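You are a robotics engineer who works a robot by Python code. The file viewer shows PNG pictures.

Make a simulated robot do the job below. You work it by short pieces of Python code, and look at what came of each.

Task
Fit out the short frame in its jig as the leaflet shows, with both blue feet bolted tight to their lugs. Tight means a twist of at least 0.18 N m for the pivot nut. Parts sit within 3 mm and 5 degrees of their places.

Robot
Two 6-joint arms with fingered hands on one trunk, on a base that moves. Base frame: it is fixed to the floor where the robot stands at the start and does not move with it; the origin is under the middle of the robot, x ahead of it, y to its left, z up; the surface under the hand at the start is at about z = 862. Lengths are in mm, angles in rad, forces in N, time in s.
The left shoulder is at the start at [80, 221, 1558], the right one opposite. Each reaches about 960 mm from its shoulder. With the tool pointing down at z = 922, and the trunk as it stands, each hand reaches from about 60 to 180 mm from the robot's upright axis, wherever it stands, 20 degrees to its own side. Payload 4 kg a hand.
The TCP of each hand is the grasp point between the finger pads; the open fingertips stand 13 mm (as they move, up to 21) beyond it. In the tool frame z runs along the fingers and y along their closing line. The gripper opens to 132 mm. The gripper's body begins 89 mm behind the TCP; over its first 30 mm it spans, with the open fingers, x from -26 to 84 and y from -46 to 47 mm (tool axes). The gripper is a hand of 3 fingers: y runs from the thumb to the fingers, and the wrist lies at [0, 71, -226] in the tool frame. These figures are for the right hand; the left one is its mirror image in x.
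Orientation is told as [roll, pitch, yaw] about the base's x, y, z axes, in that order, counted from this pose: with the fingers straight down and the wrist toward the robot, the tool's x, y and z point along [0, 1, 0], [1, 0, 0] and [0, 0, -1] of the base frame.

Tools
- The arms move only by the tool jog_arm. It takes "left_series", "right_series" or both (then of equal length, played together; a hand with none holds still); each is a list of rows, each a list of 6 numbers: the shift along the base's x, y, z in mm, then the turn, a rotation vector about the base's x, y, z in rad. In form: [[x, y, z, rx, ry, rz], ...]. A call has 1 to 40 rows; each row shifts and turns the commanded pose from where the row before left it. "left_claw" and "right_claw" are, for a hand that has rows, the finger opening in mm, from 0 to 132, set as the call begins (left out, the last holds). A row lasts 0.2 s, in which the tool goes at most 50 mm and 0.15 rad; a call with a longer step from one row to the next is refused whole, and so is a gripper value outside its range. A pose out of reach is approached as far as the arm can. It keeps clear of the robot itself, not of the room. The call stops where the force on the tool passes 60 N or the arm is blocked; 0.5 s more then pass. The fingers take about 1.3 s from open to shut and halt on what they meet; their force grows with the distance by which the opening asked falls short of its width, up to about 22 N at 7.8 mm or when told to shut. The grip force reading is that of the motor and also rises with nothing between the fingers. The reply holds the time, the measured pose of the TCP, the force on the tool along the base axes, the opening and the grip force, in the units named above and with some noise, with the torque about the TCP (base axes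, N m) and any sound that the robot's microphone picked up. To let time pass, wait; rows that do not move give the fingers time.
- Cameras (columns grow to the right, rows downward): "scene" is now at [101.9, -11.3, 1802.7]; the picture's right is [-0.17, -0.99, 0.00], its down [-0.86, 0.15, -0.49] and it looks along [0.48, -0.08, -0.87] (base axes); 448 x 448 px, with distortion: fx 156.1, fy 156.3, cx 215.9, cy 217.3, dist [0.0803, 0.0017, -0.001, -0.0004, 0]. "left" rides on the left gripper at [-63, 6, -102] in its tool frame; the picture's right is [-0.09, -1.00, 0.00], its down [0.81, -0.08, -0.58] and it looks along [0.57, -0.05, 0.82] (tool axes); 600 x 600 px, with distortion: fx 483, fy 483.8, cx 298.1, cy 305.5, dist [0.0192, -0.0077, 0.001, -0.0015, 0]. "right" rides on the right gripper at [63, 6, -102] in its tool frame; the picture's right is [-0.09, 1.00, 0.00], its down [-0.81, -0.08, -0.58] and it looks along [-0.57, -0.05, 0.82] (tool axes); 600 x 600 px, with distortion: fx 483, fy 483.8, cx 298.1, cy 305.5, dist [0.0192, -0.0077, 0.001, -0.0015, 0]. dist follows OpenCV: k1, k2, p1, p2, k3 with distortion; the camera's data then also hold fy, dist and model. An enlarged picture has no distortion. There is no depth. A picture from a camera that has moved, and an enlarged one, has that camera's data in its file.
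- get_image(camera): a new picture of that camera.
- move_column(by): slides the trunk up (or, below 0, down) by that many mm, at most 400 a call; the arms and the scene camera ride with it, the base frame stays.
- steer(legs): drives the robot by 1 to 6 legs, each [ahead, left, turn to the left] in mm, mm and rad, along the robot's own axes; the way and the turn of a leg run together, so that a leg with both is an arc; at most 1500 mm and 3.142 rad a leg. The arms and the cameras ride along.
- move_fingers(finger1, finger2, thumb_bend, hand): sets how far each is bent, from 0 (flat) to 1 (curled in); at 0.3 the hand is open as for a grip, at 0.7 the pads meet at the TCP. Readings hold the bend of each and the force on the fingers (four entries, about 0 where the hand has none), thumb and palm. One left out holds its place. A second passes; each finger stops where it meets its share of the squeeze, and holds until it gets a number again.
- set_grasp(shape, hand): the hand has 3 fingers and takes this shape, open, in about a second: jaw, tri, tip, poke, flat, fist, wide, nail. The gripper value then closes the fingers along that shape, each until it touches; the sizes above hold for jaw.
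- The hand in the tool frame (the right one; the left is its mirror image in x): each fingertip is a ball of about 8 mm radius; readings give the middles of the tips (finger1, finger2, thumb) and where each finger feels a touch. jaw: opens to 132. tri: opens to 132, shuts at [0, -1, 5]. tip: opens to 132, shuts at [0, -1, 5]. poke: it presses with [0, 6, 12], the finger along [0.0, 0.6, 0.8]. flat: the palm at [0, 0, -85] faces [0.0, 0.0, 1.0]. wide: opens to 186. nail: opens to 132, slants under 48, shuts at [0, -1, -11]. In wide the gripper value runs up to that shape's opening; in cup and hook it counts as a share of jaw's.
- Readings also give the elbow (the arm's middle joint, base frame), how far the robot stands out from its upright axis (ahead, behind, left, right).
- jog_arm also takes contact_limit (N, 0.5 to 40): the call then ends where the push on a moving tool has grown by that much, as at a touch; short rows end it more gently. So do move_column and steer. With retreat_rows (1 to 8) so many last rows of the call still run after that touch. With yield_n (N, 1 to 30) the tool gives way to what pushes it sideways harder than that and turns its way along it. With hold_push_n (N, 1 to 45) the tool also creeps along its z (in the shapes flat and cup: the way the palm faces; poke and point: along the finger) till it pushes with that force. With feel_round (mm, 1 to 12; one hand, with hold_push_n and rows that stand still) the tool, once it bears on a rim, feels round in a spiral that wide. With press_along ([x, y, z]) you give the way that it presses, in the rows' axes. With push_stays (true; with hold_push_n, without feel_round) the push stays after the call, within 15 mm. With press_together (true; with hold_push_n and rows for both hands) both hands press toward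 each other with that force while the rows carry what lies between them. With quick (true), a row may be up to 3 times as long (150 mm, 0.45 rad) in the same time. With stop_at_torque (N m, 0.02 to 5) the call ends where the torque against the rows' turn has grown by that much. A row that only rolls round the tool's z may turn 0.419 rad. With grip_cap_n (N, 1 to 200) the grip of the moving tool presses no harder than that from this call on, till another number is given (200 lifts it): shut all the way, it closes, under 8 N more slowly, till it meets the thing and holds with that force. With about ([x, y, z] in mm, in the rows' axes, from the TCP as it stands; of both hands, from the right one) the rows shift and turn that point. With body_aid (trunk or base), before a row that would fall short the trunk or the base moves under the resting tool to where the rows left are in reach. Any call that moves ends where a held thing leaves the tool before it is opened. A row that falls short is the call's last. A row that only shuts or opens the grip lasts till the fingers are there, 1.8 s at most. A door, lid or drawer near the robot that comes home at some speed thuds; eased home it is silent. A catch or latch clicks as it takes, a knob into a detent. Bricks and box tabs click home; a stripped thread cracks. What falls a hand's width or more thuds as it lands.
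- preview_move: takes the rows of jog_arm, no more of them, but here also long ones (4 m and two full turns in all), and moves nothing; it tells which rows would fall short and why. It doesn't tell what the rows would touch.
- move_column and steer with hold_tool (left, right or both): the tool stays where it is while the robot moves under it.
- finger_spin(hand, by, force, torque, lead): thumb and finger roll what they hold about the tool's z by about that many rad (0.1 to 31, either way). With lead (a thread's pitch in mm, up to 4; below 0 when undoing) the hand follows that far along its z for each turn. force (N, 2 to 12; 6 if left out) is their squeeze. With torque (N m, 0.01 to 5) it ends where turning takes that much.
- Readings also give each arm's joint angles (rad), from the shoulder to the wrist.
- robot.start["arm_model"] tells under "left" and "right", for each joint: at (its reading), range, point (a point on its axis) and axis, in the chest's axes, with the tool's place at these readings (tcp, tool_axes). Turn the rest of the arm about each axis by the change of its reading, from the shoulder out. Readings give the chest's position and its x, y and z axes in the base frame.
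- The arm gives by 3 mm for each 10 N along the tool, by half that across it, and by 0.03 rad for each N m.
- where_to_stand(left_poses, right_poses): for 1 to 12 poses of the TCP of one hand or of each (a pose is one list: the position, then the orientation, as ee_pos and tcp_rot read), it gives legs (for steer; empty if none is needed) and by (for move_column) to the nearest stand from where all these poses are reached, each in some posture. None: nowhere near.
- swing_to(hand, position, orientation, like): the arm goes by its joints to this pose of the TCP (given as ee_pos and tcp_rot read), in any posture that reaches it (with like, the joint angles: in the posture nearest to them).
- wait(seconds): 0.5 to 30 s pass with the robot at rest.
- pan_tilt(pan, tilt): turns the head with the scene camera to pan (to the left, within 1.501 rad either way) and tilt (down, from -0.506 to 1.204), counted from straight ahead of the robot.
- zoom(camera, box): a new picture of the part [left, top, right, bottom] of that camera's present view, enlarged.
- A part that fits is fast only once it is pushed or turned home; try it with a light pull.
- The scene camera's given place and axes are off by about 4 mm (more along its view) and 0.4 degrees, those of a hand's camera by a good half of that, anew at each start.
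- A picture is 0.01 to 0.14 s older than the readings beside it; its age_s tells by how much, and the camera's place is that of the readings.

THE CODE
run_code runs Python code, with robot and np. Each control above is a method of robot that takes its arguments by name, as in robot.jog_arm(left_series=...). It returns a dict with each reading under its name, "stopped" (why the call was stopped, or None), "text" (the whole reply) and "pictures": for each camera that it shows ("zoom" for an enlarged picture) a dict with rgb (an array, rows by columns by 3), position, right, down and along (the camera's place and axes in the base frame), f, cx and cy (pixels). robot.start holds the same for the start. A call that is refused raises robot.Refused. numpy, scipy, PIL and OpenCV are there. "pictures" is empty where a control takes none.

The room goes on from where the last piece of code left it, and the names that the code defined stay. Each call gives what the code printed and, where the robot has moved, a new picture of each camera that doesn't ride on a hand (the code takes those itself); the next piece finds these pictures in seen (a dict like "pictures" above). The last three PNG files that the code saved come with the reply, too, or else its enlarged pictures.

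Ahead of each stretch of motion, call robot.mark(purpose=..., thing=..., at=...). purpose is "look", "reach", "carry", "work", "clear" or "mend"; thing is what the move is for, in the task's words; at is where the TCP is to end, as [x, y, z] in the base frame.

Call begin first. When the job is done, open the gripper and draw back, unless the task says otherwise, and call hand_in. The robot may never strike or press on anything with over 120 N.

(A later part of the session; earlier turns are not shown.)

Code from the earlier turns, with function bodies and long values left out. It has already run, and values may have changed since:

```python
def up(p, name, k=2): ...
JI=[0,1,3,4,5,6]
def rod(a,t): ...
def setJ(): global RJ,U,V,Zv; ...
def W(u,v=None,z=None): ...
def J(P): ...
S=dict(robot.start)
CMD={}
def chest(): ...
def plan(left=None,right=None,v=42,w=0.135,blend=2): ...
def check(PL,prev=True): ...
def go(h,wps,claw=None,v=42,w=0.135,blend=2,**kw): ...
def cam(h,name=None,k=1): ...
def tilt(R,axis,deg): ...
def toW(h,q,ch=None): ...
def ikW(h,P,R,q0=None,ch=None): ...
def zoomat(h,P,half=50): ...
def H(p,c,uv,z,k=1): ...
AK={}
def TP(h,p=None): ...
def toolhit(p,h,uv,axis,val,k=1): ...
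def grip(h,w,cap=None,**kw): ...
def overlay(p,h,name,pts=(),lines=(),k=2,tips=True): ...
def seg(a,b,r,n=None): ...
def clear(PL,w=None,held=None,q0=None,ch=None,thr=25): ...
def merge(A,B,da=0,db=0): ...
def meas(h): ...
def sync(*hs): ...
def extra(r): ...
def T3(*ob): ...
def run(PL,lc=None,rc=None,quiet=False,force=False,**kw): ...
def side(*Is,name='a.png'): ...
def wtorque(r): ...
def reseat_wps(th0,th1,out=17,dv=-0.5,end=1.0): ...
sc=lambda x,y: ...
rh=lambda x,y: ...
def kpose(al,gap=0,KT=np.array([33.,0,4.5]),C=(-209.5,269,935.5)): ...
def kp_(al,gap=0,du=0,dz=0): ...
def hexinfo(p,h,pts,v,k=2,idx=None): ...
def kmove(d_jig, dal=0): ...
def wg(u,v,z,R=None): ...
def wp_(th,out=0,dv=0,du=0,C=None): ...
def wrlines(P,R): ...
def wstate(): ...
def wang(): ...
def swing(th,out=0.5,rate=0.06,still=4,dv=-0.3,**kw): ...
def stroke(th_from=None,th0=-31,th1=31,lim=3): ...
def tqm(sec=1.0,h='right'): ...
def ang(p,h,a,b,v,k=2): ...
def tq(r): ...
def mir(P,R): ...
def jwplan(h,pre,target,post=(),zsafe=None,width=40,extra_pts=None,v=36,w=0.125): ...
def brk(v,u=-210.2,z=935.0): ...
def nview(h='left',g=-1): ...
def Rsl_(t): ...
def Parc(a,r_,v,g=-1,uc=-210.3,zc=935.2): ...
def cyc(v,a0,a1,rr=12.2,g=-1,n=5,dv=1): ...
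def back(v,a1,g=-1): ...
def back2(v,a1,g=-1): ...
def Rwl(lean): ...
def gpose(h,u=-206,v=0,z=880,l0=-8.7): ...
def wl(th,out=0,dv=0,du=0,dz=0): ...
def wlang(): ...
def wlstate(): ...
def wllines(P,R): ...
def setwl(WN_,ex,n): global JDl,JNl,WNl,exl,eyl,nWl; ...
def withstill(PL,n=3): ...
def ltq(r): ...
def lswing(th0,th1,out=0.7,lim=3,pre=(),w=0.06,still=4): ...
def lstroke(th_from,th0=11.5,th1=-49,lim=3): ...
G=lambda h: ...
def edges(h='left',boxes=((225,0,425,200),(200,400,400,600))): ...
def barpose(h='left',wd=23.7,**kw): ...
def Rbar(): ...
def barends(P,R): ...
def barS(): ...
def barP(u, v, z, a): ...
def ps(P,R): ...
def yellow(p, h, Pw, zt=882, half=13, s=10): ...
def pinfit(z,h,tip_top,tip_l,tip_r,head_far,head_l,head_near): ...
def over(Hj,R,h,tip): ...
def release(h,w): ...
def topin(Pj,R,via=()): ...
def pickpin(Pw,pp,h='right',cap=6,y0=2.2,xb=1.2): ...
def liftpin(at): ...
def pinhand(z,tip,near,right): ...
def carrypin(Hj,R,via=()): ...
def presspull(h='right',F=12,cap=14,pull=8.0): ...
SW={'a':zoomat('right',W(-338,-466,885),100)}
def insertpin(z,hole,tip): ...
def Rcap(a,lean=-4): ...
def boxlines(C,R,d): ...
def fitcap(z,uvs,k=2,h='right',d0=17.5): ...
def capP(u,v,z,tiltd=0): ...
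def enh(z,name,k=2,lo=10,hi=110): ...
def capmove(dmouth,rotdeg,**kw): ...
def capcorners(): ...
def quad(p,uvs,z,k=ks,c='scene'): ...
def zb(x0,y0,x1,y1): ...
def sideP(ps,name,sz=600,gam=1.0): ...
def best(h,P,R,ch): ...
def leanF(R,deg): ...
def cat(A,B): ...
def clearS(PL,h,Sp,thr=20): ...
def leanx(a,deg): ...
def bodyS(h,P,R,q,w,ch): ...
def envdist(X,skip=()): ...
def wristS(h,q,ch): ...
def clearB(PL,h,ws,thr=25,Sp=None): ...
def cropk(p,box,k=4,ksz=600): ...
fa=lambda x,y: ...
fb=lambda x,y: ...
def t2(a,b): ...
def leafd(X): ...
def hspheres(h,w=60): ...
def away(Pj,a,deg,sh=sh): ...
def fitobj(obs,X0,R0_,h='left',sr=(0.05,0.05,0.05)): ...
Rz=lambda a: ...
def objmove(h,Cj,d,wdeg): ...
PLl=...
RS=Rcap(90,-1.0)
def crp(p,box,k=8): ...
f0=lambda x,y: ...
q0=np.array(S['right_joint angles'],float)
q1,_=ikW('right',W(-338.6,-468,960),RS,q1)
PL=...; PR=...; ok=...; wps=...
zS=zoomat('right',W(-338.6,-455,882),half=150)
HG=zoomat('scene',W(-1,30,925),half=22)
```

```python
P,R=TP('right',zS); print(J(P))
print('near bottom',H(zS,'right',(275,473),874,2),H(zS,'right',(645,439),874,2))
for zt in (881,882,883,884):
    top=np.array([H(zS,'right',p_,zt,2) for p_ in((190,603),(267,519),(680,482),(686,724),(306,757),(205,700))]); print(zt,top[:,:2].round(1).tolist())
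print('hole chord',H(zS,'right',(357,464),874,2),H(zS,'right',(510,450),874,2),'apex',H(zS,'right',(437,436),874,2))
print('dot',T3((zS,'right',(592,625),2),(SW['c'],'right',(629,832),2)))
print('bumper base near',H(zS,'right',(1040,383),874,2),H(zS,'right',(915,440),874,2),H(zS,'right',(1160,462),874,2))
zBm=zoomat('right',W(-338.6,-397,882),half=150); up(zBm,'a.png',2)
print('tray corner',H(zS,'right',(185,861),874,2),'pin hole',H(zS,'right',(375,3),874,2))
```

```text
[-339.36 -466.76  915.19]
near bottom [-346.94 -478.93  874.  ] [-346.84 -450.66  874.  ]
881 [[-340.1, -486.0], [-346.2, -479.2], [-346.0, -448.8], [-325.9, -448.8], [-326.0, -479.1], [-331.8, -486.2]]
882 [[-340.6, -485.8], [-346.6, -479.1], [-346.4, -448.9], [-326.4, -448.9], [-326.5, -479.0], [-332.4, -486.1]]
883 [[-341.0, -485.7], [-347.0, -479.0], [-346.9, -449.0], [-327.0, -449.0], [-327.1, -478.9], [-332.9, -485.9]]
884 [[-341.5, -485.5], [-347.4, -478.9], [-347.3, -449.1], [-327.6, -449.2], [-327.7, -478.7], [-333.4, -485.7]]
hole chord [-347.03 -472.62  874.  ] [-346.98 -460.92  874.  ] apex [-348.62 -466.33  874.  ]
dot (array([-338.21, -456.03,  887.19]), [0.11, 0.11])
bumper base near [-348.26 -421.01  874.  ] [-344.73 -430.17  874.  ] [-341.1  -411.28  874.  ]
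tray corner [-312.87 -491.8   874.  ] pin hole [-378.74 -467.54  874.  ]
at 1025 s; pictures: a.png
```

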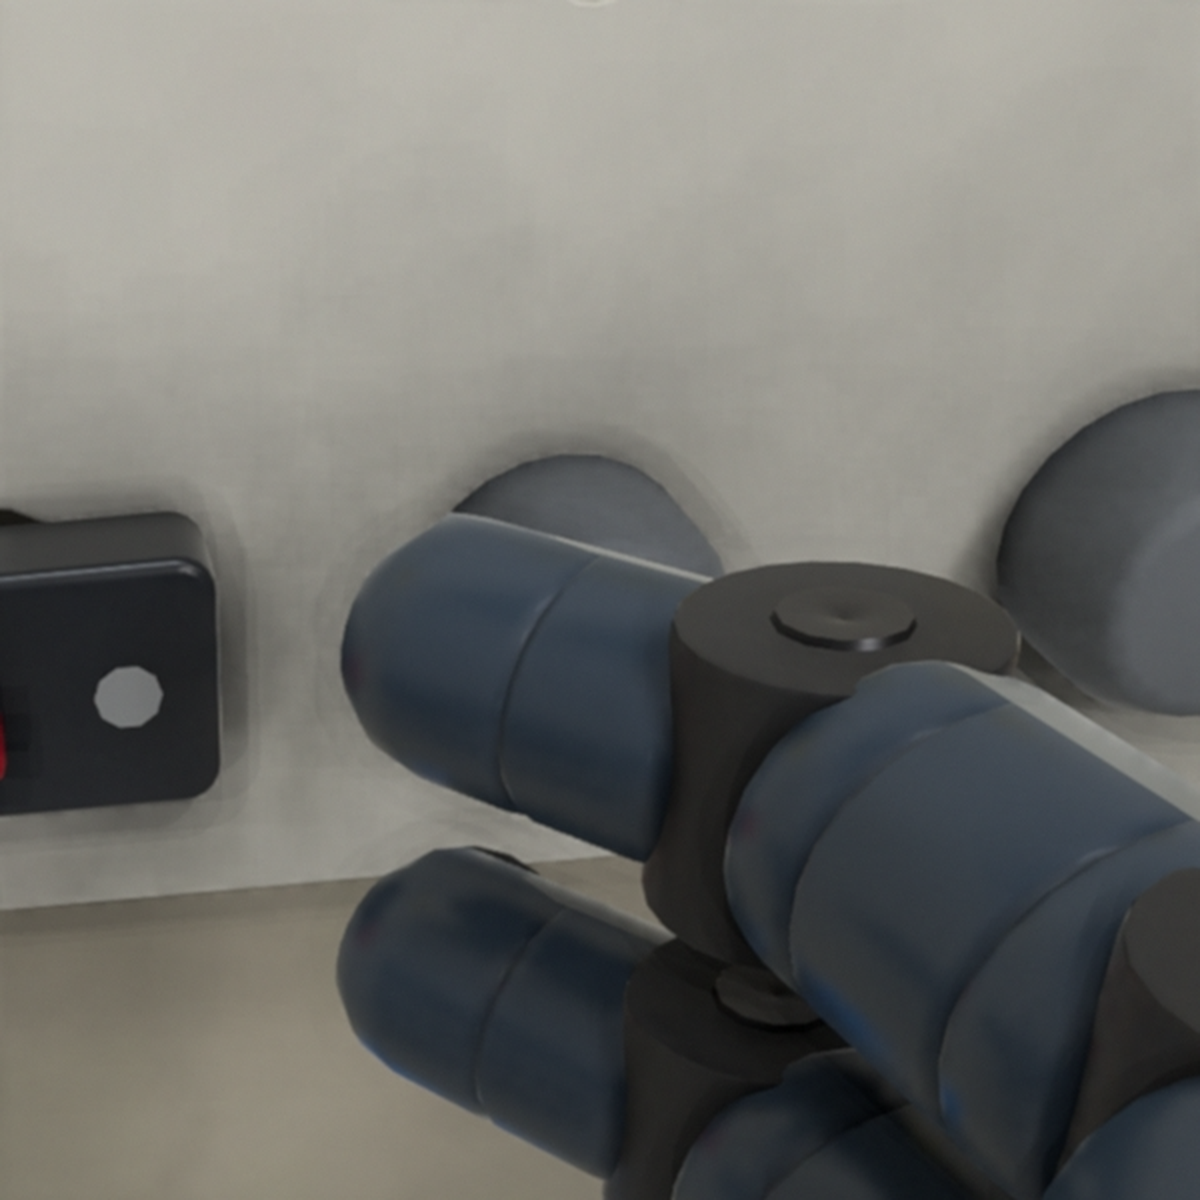

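```python
def ring(c,r_,z): return [W(c[0]+r_*np.cos(t),c[1]+r_*np.sin(t),z) for t in np.linspace(0,6.2832,49)]
zB_=zoomat('right',W(-337,-377,882),half=70)
L=[ring((-337,-376.8),11,874),ring((-337,-376.8),10,884),ring((-337,-376.8),8,888)]
I1=overlay(zB_,'right',None,lines=L,k=1,tips=False)
L2=[ring((-338.9,-374.5),11,874),ring((-338.9,-374.5),10,884),ring((-338.9,-374.5),8,888)]
side(zB_,I1,name='a.png')
icon=zoomat('scene',W(95,120,1030),half=19); up(icon,'b.png',2)
```

```text
at 1025 s; pictures: a.png, b.png
```

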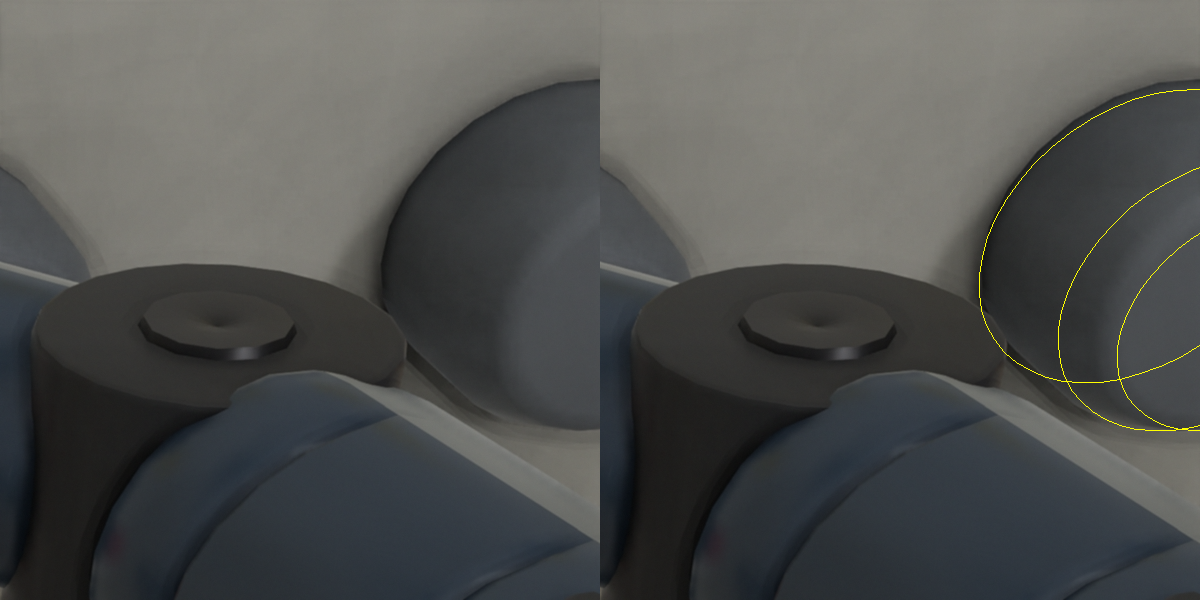

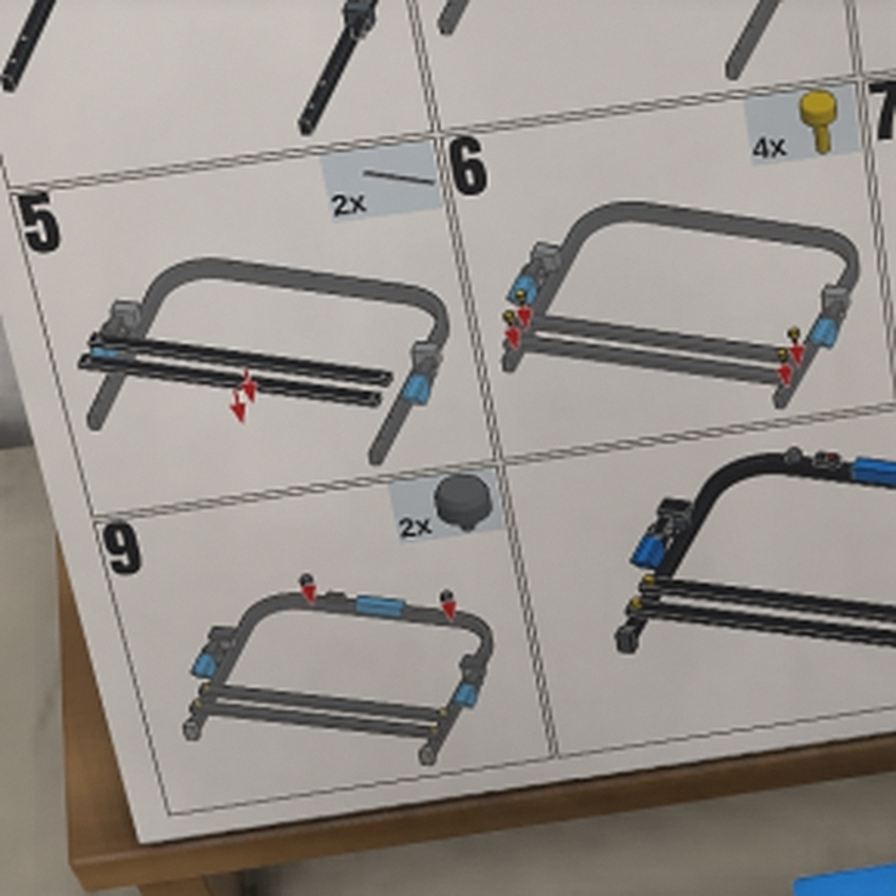

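```python
Pc,Rc=CMD['right']
r=go('right',[(Pc+RJ@np.array([2.3,-1.7,-8]),Rc),(Pc+RJ@np.array([2.3,-1.7,-16]),Rc)],claw=40.5,v=7,blend=0.7)
zS2=zoomat('right',W(-337,-464,884),half=150); overlay(zS2,'right','a.png',k=2); print(S['right_fingertips'])
```

```text
right J [-336.39 -468.56  900.56] err [-0.16 -0.45  1.46] rot err [-0.02 -0.03 -0.11] F [-0.21 -0.06  0.3 ] T [ 0.01  0.01 -0.01] w 40.0 g 0.0 [0.0, 0.0, 0.0, 0.0, 0.0, 0.0] q [ 1.13 -0.33  1.82 -0.35 -0.89 -2.57]
 t 1026.0 stopped: None
[[12.7, 27.3, 4.9], [-12.3, 27.9, 5.3], [-0.5, -29.5, 3.7]]
at 1026 s; pictures: scene, a.png
```

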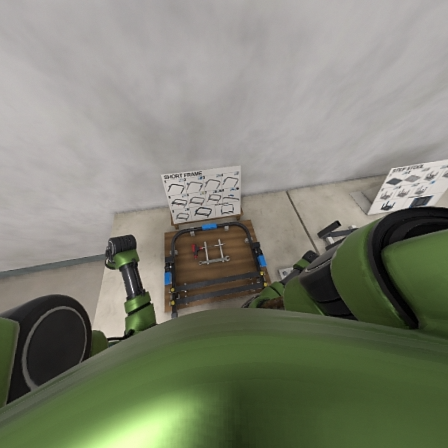

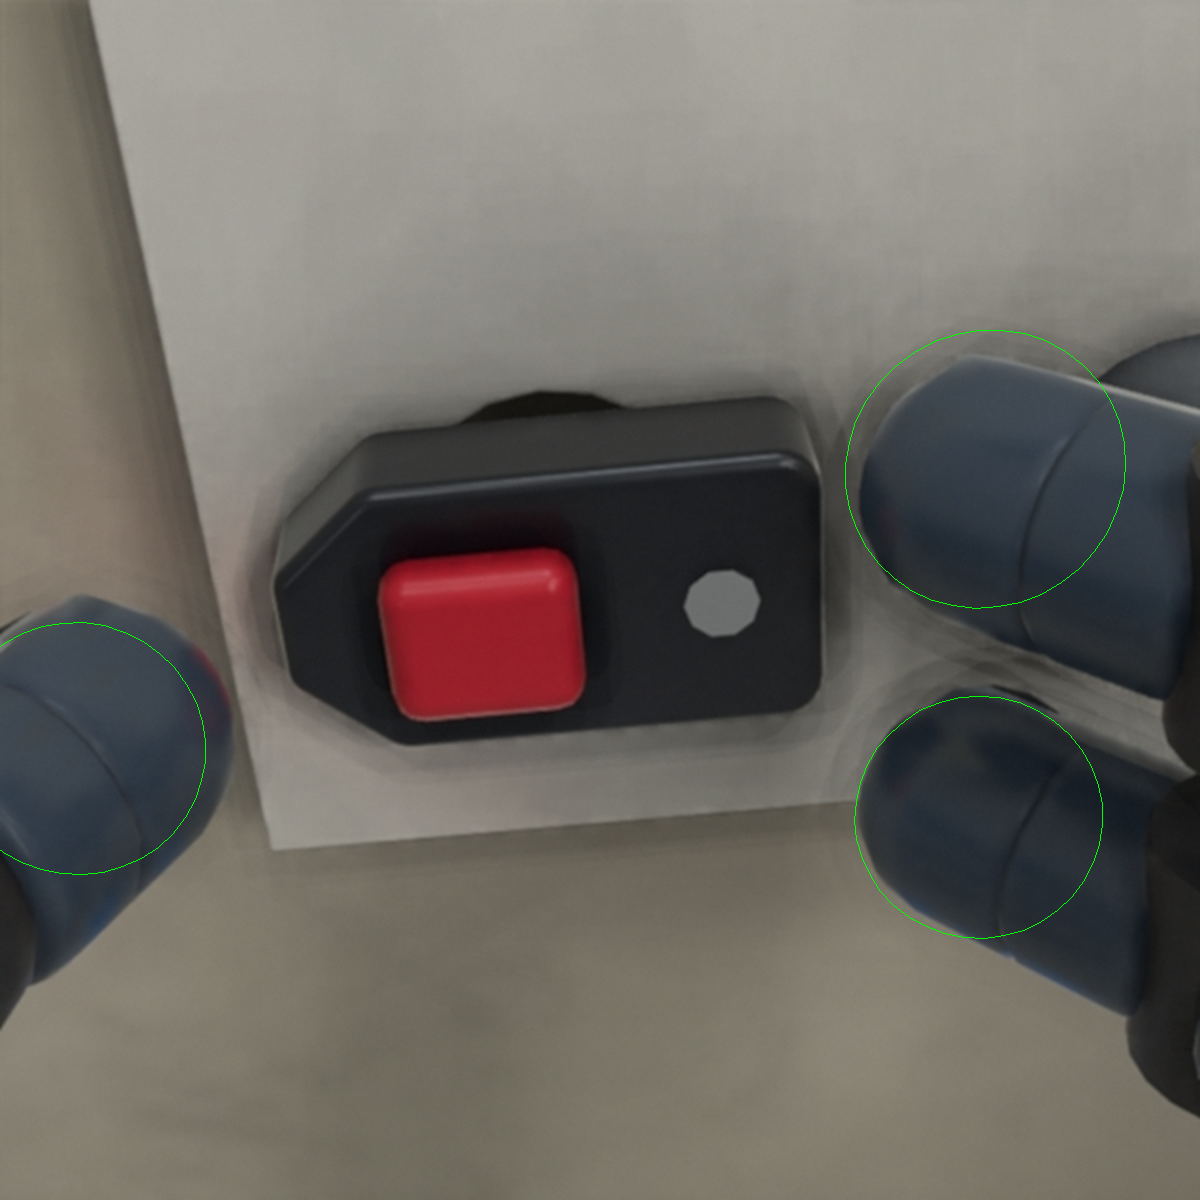

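```python
P,R=TP('right',zS2)
top=np.array([H(zS2,'right',p_,883,2) for p_ in((275,575),(363,487),(820,448),(824,708),(400,745),(292,686))]); print(top[:,:2].round(1).tolist())
cu=(top[1,0]+top[2,0]+top[3,0]+top[4,0])/4; ve=(top[2,1]+top[3,1])/2; vn=(top[0,1]+top[5,1])/2; print(cu,ve,vn)
f1=J(P+R@toolhit(zS2,'right',(860,503),2,5,2)); f2=J(P+R@toolhit(zS2,'right',(857,818),2,5,2)); th=J(P+R@toolhit(zS2,'right',(232,722),2,4,2)); print('tips inner',f1,f2,th)
du=cu-(f1[0]+f2[0])/2; print('du',du,'margins',f1[1]-ve,f2[1]-ve,vn-th[1])
```

```text
[[-340.1, -485.9], [-345.9, -479.1], [-345.6, -449.0], [-325.7, -449.0], [-325.8, -479.4], [-331.4, -486.2]]
-335.7479488880874 -448.9956060206488 -486.0899284925197
tips inner [-347.66 -448.36  895.87] [-325.   -448.54  895.9 ] [-336.77 -487.97  896.25]
du 0.5834464850444192 margins 0.631968624983017 0.4556170350639377 1.881721876645031
at 1026 s; pictures: none, as the robot has not moved
```

```python
Pc,Rc=CMD['right']; P1=Pc+RJ@np.array([0.5,0.4,-3])
r=go('right',[(P1,Rc),(P1+np.array([0,0,-14.]),Rc)],v=3.5,blend=0.5,contact_limit=2.0)
z_=meas('right')[0][2]; print(z_,S['right_touch'],S['right_finger forces'])
if r['stopped'] and z_<890.3:
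    r=grip('right',0,cap=8); print(S['right_touch']); sync('right')
zS3=zoomat('right',W(-337,-464,884),half=150); overlay(zS3,'right','a.png',k=2,tips=False)
```

```text
right J [-335.38 -467.22  888.68] err [-0.18 -0.31 -0.56] rot err [-0.05 -0.07 -0.02] F [ 0.56 -0.3  -0.5 ] T [ 0.03 -0.01 -0.01] w 40.2 g 0.1 [0.1, 0.0, 0.0, 0.0, 0.0, 0.1] q [ 1.13 -0.32  1.78 -0.36 -0.86 -2.55]
 t 1027.6 stopped: stopped in row 6 (right hand): the force on the tool changed by as much as was asked; the commanded pose now lies on the row's line, as far along as the tool got
   > stopped in row 6 (right hand): the force on the tool changed by as much as was asked; the commanded pose now lies on the row's line, as far along as the tool got
889.2390860226162 [[11.0, 11.8, 3.2], [-9.0, 11.3, 5.3], [-0.3, -11.1, 4.8]] [0.1, 0.0, 0.0, 0.0, 0.0, 0.1]
right J [-335.48 -466.83  888.99] err [-0.27  0.07 -0.24] rot err [-0.12 -0.07 -0.03] F [ 0.12  0.08 -0.3 ] T [-0.02 -0.01  0.06] w 32.3 g 7.7 [3.0, 2.4, 0.0, 0.1, 5.9, 0.0] q [ 1.13 -0.32  1.78 -0.36 -0.86 -2.55]
 t 1028.6 stopped: None
   > left_mean force: [-0.17, -0.18, 0.01]
   > right_mean force: [0.07, 0.14, 0.24]
   tips [[11.8, 25.1, 5.6], [-11.8, 24.3, 4.8], [-0.1, -24.9, 4.0]]
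[[10.4, 19.5, 4.5], [-7.6, 18.3, 4.9], [-0.1, -18.2, 4.4]]
at 1029 s; pictures: scene, a.png
```

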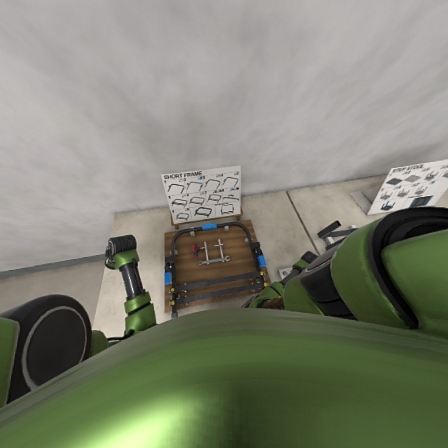

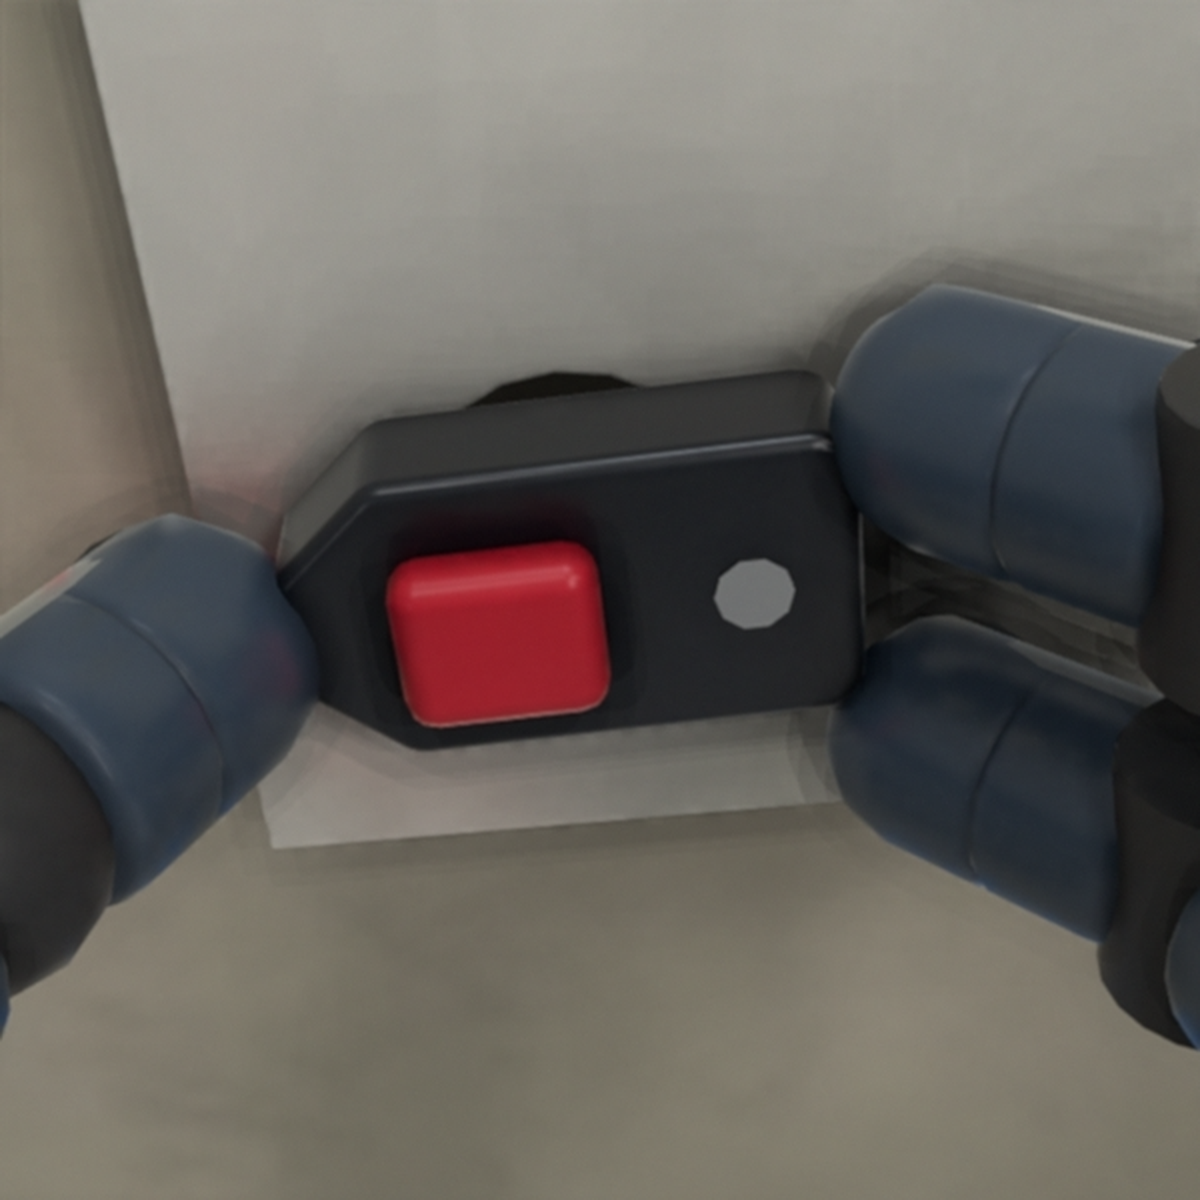

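```python
robot.mark(purpose='carry',thing='switch to its slot in the bow',at=[float(x) for x in W(-1.2,83.5,935.5)])
Pc,Rc=CMD['right']
r=go('right',[(Pc+np.array([0,0,32.]),Rc)],v=8,blend=0.5,grip_cap_n=9); print(S['right_touch'])
zS4=zoomat('right',TP('right')[0]+np.array([0,0,-12.]),half=150); up(zS4,'a.png',2)
shR=J(np.array(chest()[:3])+rod(Zv,chest()[3])@AK['right']['sh']); print(shR)
Pc,Rc=CMD['right']
wps=[(Pc+RJ@np.array([8,0,35]),Rc),away((-260,-400,1010),92,8,shR),away((-130,-200,1015),95,14,shR),away((-40,0,990),92,10,shR),(W(-4,78,972),RS),(W(-1.2,83.5,962),RS)]
PL=plan(right=wps,v=42,w=0.12,blend=2); check(PL); clearB(PL,'right',33,thr=35,Sp=np.array(seg([0,-8,13],[0,8,13],13))); clear(PL)
```

```text
right J [-336.45 -467.47  920.04] err [-1.13 -0.97 -1.55] rot err [-0.12  0.1   0.1 ] F [ 0.83 -1.06  0.5 ] T [-0.02  0.01 -0.01] w 32.9 g 8.9 [4.4, 3.5, 0.0, 0.0, 8.4, 0.1] q [ 1.13 -0.34  1.89 -0.34 -0.95 -2.59]
 t 1030.2 stopped: None
[[11.0, 18.8, 5.1], [-7.9, 19.0, 4.8], [0.2, -17.5, 4.4]]
[-447.01 -169.98 1558.4 ]
right 19 rows; end q [-0.62  0.49  1.03 -0.57 -1.9  -1.03] min margin 0.07@16 max err 0.000 dq 0.22
right hand would fall short: row 5, 6, 7, 8, 9, 10, 11, 12, 13, 14, 15, 16 (row 5: the arm would meet the robot's body; short by 28.0 mm and 0.035 rad; another posture of the arm reaches the last pose; with body_aid the robot looks for a place from which the rows are in reach)
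right fingertips at the last pose, as now bent (base frame): [[852.0, -17.0, 957.0], [876.0, -14.0, 957.0], [872.0, -63.0, 957.0]]
right near: {'bow': (13, 19), 'boxR': (27, 8), 'tray': (6, 0), 'shelf': (27, 19), 'leaflet': (24, 19), 'bluegrip': (24, 18)}
right near: {'tray': (19, 0), 'leaflet': (24, 19)}
arm-arm min 141 at row 19 of 19
at 1030 s; pictures: scene, a.png
```

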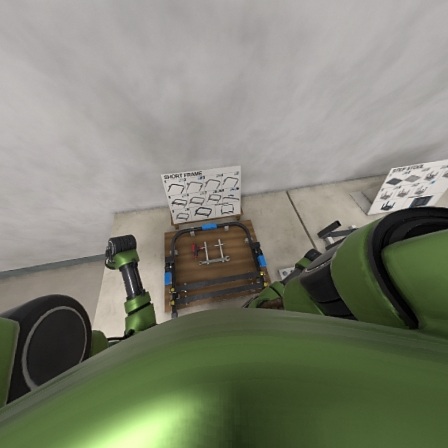

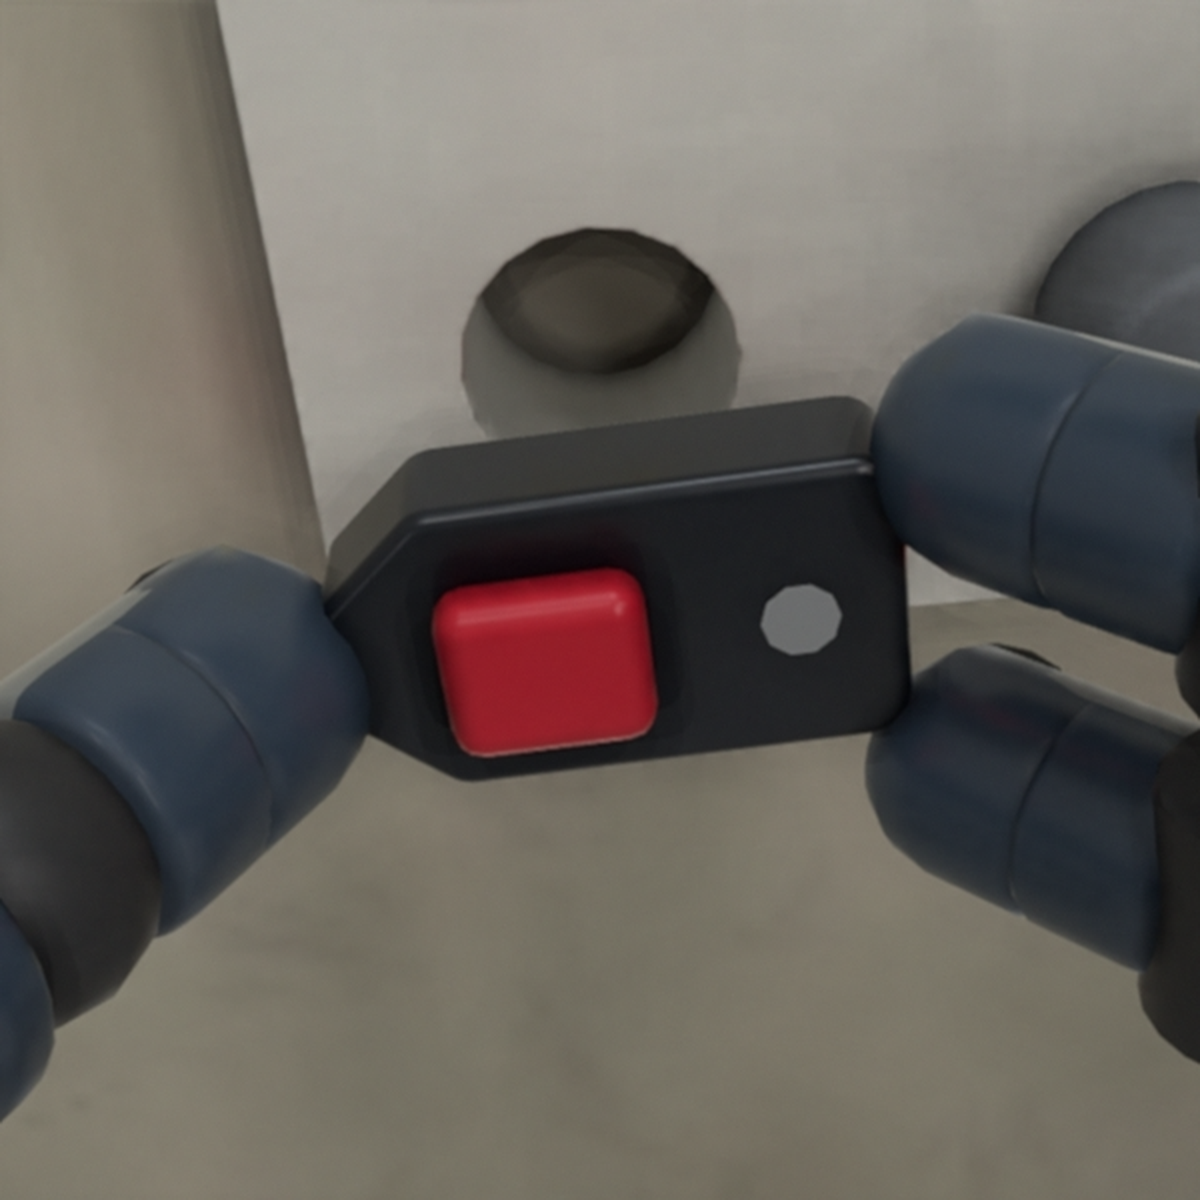

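```python
RS2=tilt(RS,Zv,-2.0)
wps=[(Pc+RJ@np.array([60,-5,25]),Rc),away((-150,-420,990),90,6,shR),away((-60,-230,1005),92,12,shR),away((-25,-20,990),90,10,shR),(W(-3,76,972),RS2),(W(-1.2,83.5,962),RS2)]
PL=plan(right=wps,v=42,w=0.12,blend=2); check(PL); clearB(PL,'right',33,thr=35,Sp=np.array(seg([0,-8,13],[0,8,13],13)))
```

```text
right 20 rows; end q [-0.62  0.49  1.02 -0.56 -1.92 -1.  ] min margin 0.06@17 max err 0.000 dq 0.20
every row is in reach
right fingertips at the last pose, as now bent (base frame): [[852.0, -17.0, 957.0], [876.0, -14.0, 957.0], [871.0, -63.0, 957.0]]
right near: {'bow': (13, 20), 'tray': (6, 0), 'shelf': (26, 20), 'leaflet': (24, 20), 'bluegrip': (24, 19)}
at 1030 s; pictures: scene
```

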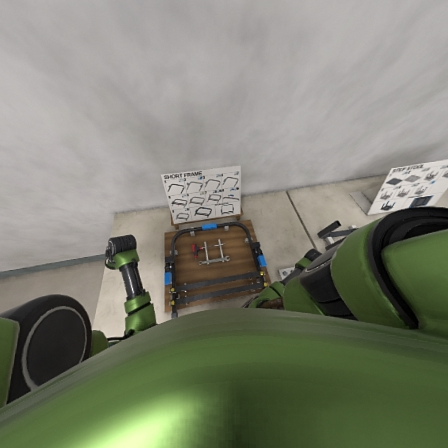

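```python
r=run(PL); print(S['right_touch'])
zS5=zoomat('right',W(-4,84,938),half=120); enh(zS5,'a.png',k=2,lo=0,hi=150)
side(cam('right'),zoomat('scene',W(-1,84,935),half=19),name='b.png')
side(cam('left'),zoomat('left',W(-1,84,935),half=50),name='c.png')
```

```text
right J [ -3.22  84.31 961.92] err [-2.02  0.81 -0.08] rot err [-0.07  0.14  0.01] F [-0.32 -0.65 -0.1 ] T [-0.03  0.01 -0.02] w 30.8 g 8.9 [4.3, 3.4, 0.0, 0.0, 7.8, 0.1] q [-0.63  0.48  1.04 -0.56 -1.93 -1.  ]
 t 1034.9 stopped: None
[[10.1, 17.7, 4.4], [-6.4, 18.8, 3.9], [-0.2, -17.8, 5.7]]
at 1035 s; pictures: scene, a.png, b.png, c.png
```

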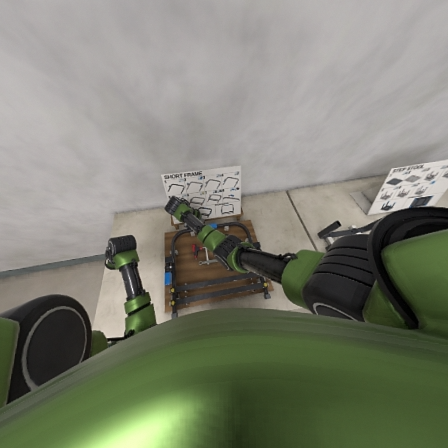

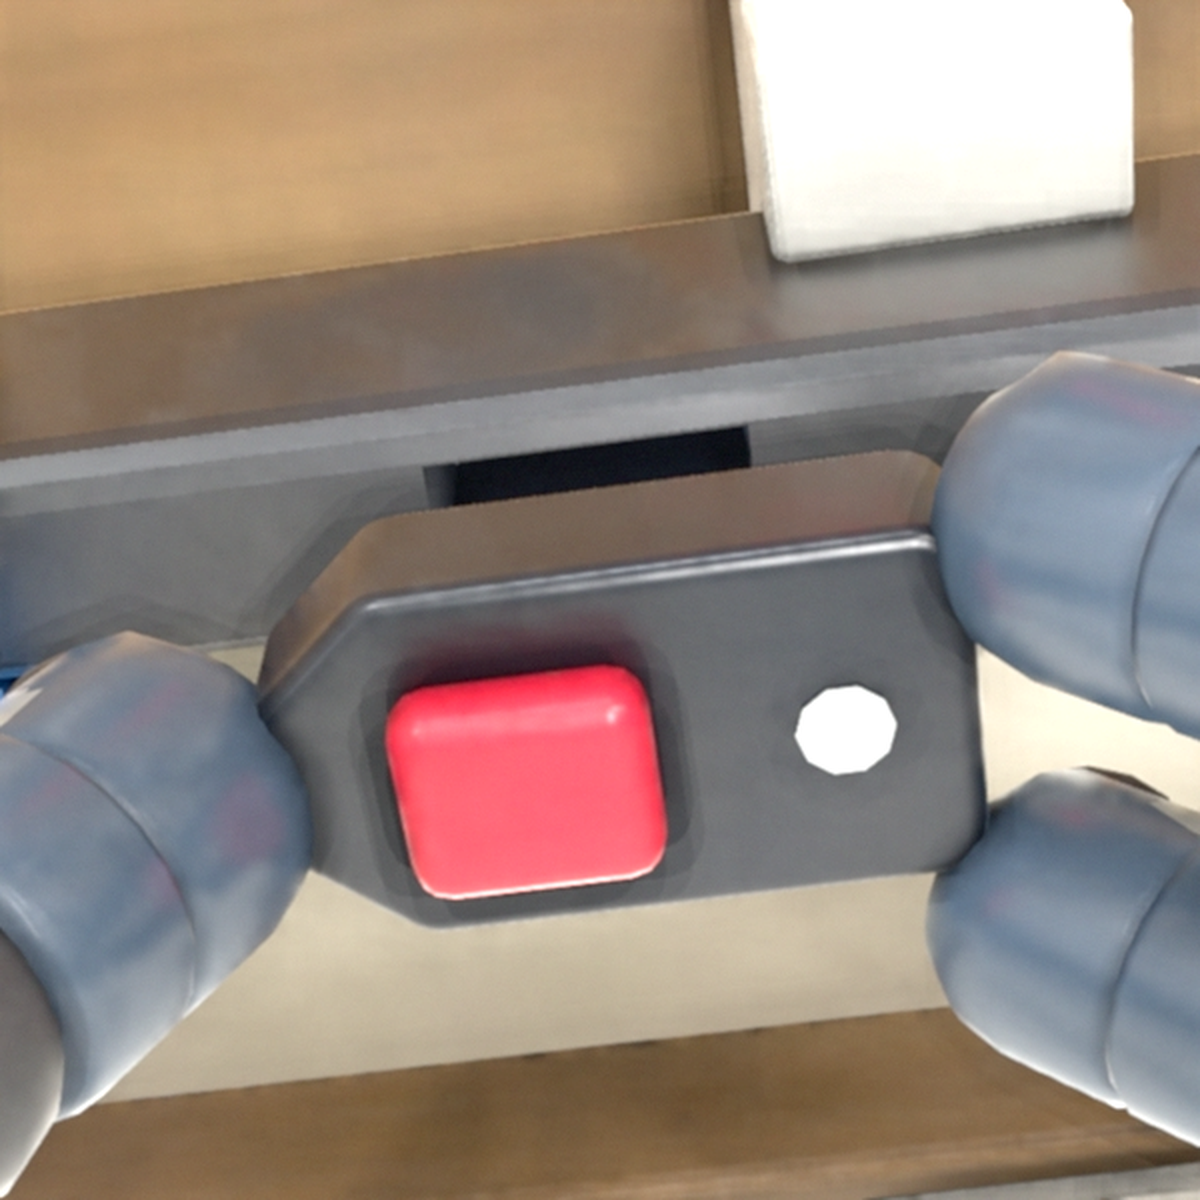

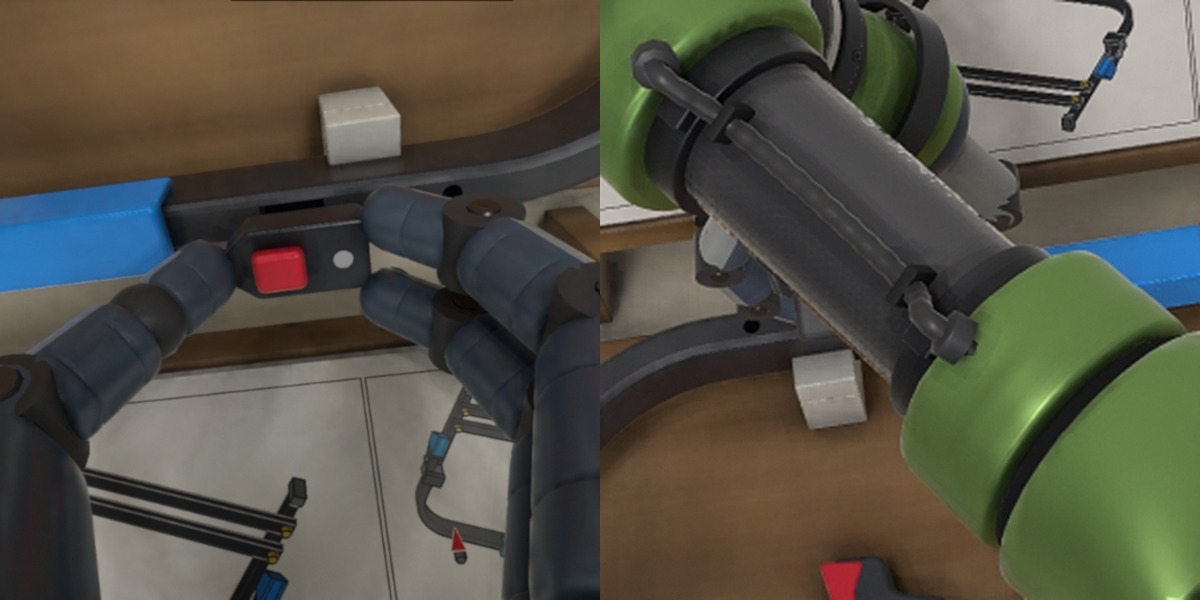

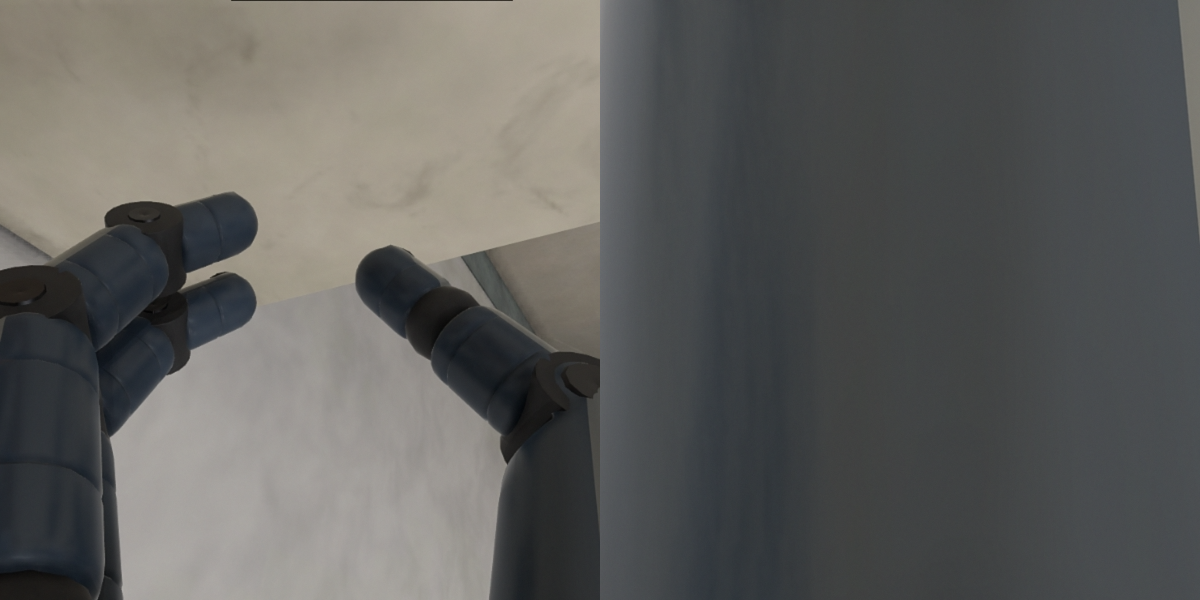

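```python
def swm(z,zb,A,B,dot,F1,F2):
    a=H(z,'right',A,zb,2); b=H(z,'right',B,zb,2); d=H(z,'right',dot,zb+10.3,2); f1=H(z,'right',F1,zb+9.3,2); f2=H(z,'right',F2,zb+9.3,2)
    yn=np.degrees(np.arctan2(-(b-a)[0],(b-a)[1])); yf=np.degrees(np.arctan2(-(f2-f1)[0],(f2-f1)[1]))
    print('A',a[:2],'B',b[:2],'dot',d[:2],'F',f1[:2],f2[:2],'yaw %.2f %.2f'%(yn,yf),'|A-dot| v %.2f u %.2f'%(d[1]-a[1],d[0]-a[0])); return a,b,d,f1,f2
print('tray'); swm(zS2,874,(372,435),(770,397),(722,603),(400,745),(785,711)); 
c1=H(zS2,'right',(460,425),874,2); c2=H(zS2,'right',(628,408),874,2); print(' hole chord mid',(c1+c2)/2)
P,R=TP('right',zS3); print('gripped',J(P)); swm(zS3,874,(375,421),(808,370),(754,594),(415,750),(825,706))
P,R=TP('right',zS5); print('now',J(P))
for zb in (P[2]-15,P[2]-14): swm(zS5,zb,(372,519),(898,449),(846,729),(428,928),(935,872))
for zt in (920.6,921.6):
    s1=H(zS5,'right',(423,467),zt,2); s2=H(zS5,'right',(748,425),zt,2); print('slot near edge',s1,s2,(s1+s2)/2,np.linalg.norm(s1-s2).round(2),np.degrees(np.arctan2(-(s2-s1)[0],(s2-s1)[1])).round(2))
print('bow edge',H(zS5,'right',(0,461),918,2),H(zS5,'right',(1200,305),918,2))
```

```text
tray
A [-345.67 -479.01] B [-345.68 -451.28] dot [-335.58 -455.96] F [-325.96 -479.33] [-325.95 -451.77] yaw 0.02 -0.02 |A-dot| v 23.05 u 10.09
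 hole chord mid [-345.82 -466.97  874.  ]
gripped [-335.47 -466.83  889.  ]
A [-345.48 -477.62] B [-346.2  -449.67] dot [-336.17 -454.48] F [-325.95 -477.29] [-326.62 -450.06] yaw 1.48 1.41 |A-dot| v 23.14 u 9.31
now [ -3.22  84.31 961.92]
A [-13.85  73.28] B [-14.02 100.51] dot [-4.03 96.14] F [ 5.56 73.26] [  5.77 100.18] yaw 0.35 -0.44 |A-dot| v 22.86 u 9.82
A [-14.29  73.43] B [-14.46 100.42] dot [-4.61 96.08] F [ 4.9  73.42] [  5.1  100.09] yaw 0.35 -0.44 |A-dot| v 22.65 u 9.68
slot near edge [ -5.25  73.11 920.6 ] [ -5.27  93.56 920.6 ] [ -5.26  83.34 920.6 ] 20.46 0.05
slot near edge [ -5.67  73.23 921.6 ] [ -5.69  93.55 921.6 ] [ -5.68  83.39 921.6 ] 20.31 0.05
bow edge [ -8.19  46.29 918.  ] [ -8.19 122.   918.  ]
at 1035 s; pictures: none, as the robot has not moved
```

```python
pr5=cam('right'); zH5=zoomat('right',W(-1,134,920.6),half=50)
Pc,Rc=CMD['right']
r=go('right',[(Pc+RJ@np.array([2.3,-1.6,-5]),Rc),(Pc+RJ@np.array([2.3,-1.6,-12]),Rc)],v=5,blend=0.5,contact_limit=3)
zS6=zoomat('right',W(-8,90,930),half=130); enh(zS6,'a.png',k=2,lo=0,hi=150)
```

```text
right J [  0.24  82.03 949.6 ] err [ 0.18 -0.99 -0.4 ] rot err [ 0.12 -0.04  0.06] F [0.82 0.06 0.2 ] T [ 0.04 -0.02  0.04] w 30.8 g 8.9 [4.3, 3.2, 0.0, 0.0, 7.8, 0.0] q [-0.62  0.5   0.98 -0.55 -1.89 -0.98]
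 t 1035.9 stopped: None
at 1036 s; pictures: scene, a.png
```

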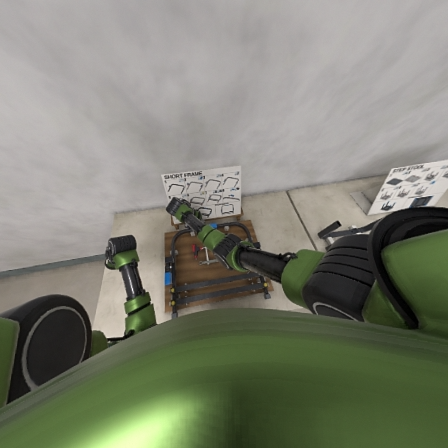

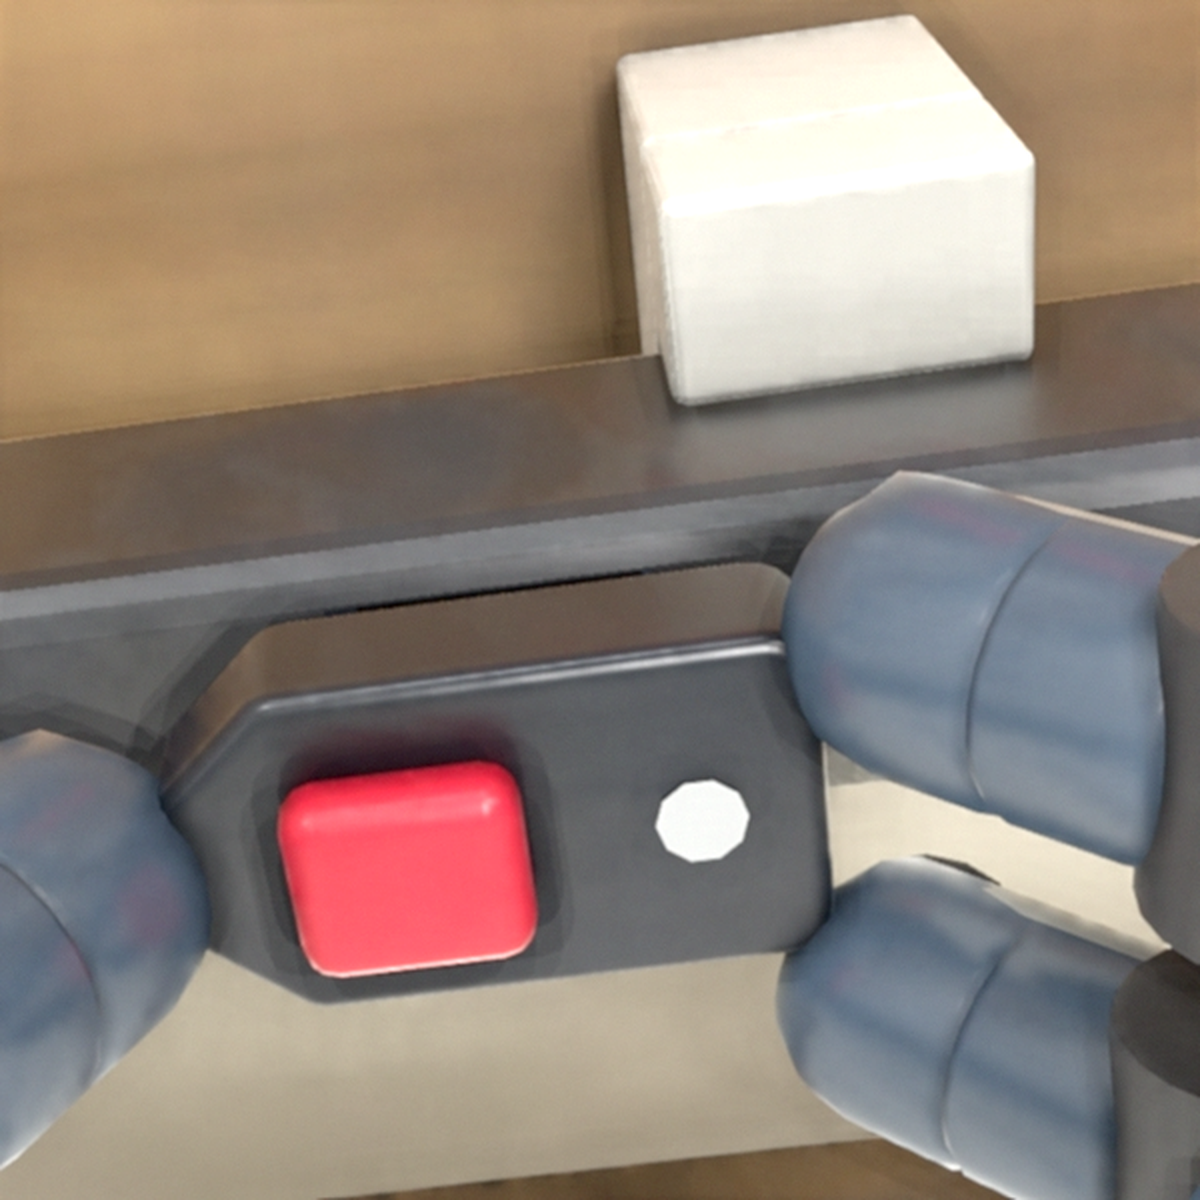

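```python
P,R=TP('right',zS6); print(J(P))
a,b,d,f1,f2=swm(zS6,P[2]-15,(262,628),(752,562),(702,820),(318,1003),(780,951))
tab=(a+np.array([9.85,12.05,0])+d-np.array([0.2,10.9,0]))/2
s1=H(zS6,'right',(325,613),920.6,2); s2=H(zS6,'right',(648,571),920.6,2); print('slot',s1,s2,np.linalg.norm(s1-s2))
be=H(zS6,'right',(0,591),918,2),H(zS6,'right',(1200,438),918,2); print('bow edge',be)
# jig block as a common mark
k5=[H(zS5,'right',p_,902,2) for p_ in((778,260),(1133,213))]; k6=[H(zS6,'right',p_,902,2) for p_ in((679,404),(1032,357))]; print(k5,k6)
sv=83.34+np.mean([k6[i][1]-k5[i][1] for i in(0,1)]); su=-1.1+np.mean([e[0] for e in be])+8.19
print('tab',tab[:2],'slot',su,sv,'d',su-tab[0],sv-tab[1])
```

```text
[  0.24  82.03 949.6 ]
A [-10.3   70.85] B [-10.51  98.34] dot [-0.57 93.84] F [ 8.98 71.08] [ 9.15 97.66] yaw 0.42 -0.36 |A-dot| v 22.99 u 9.73
slot [ -4.55  72.83 920.6 ] [ -4.59  93.12 920.6 ] 20.29346382620954
bow edge (array([ -7.67,  52.45, 918.  ]), array([ -7.52, 127.59, 918.  ]))
[array([ -8.89,  97.09, 902.  ]), array([ -8.89, 120.93, 902.  ])] [array([ -8.16,  96.98, 902.  ]), array([ -8.19, 120.79, 902.  ])]
tab [-0.61 82.92] slot -0.5055267883013599 83.21506248219349 d 0.107068981287611 0.2982239496134582
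at 1036 s; pictures: none, as the robot has not moved
```

```python
Pc,Rc=CMD['right']; P1=Pc+RJ@np.array([0.1,0.2,-2])
r=go('right',[(P1,Rc),(P1+np.array([0,0,-15.]),Rc)],v=3,blend=0.3,contact_limit=3); extra(r)
print(meas('right')[0][2],S['right_touch'])
zS7=zoomat('right',W(-8,90,925),half=130); enh(zS7,'a.png',k=2,lo=0,hi=150)
```

```text
right J [  0.41  81.01 937.45] err [-0.43 -0.87  0.48] rot err [-0.01 -0.03  0.01] F [ 0.14 -0.94 -0.3 ] T [-0.01  0.02  0.02] w 32.7 g 9.1 [4.5, 3.1, 0.0, 0.1, 9.8, 0.0] q [-0.62  0.51  0.93 -0.55 -1.85 -0.95]
 t 1037.7 stopped: stopped in row 6 (right hand): the force on the tool changed by as much as was asked; the commanded pose now lies on the row's line, as far along as the tool got
   > heard: snap
   > stopped in row 6 (right hand): the force on the tool changed by as much as was asked; the commanded pose now lies on the row's line, as far along as the tool got
   > heard: snap
   > stopped in row 6 (right hand): the force on the tool changed by as much as was asked; the commanded pose now lies on the row's line, as far along as the tool got
936.9765434536041 [[11.4, 17.1, 5.5], [-7.1, 18.5, 5.1], [-0.2, -18.9, 4.5]]
at 1038 s; pictures: scene, a.png
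```

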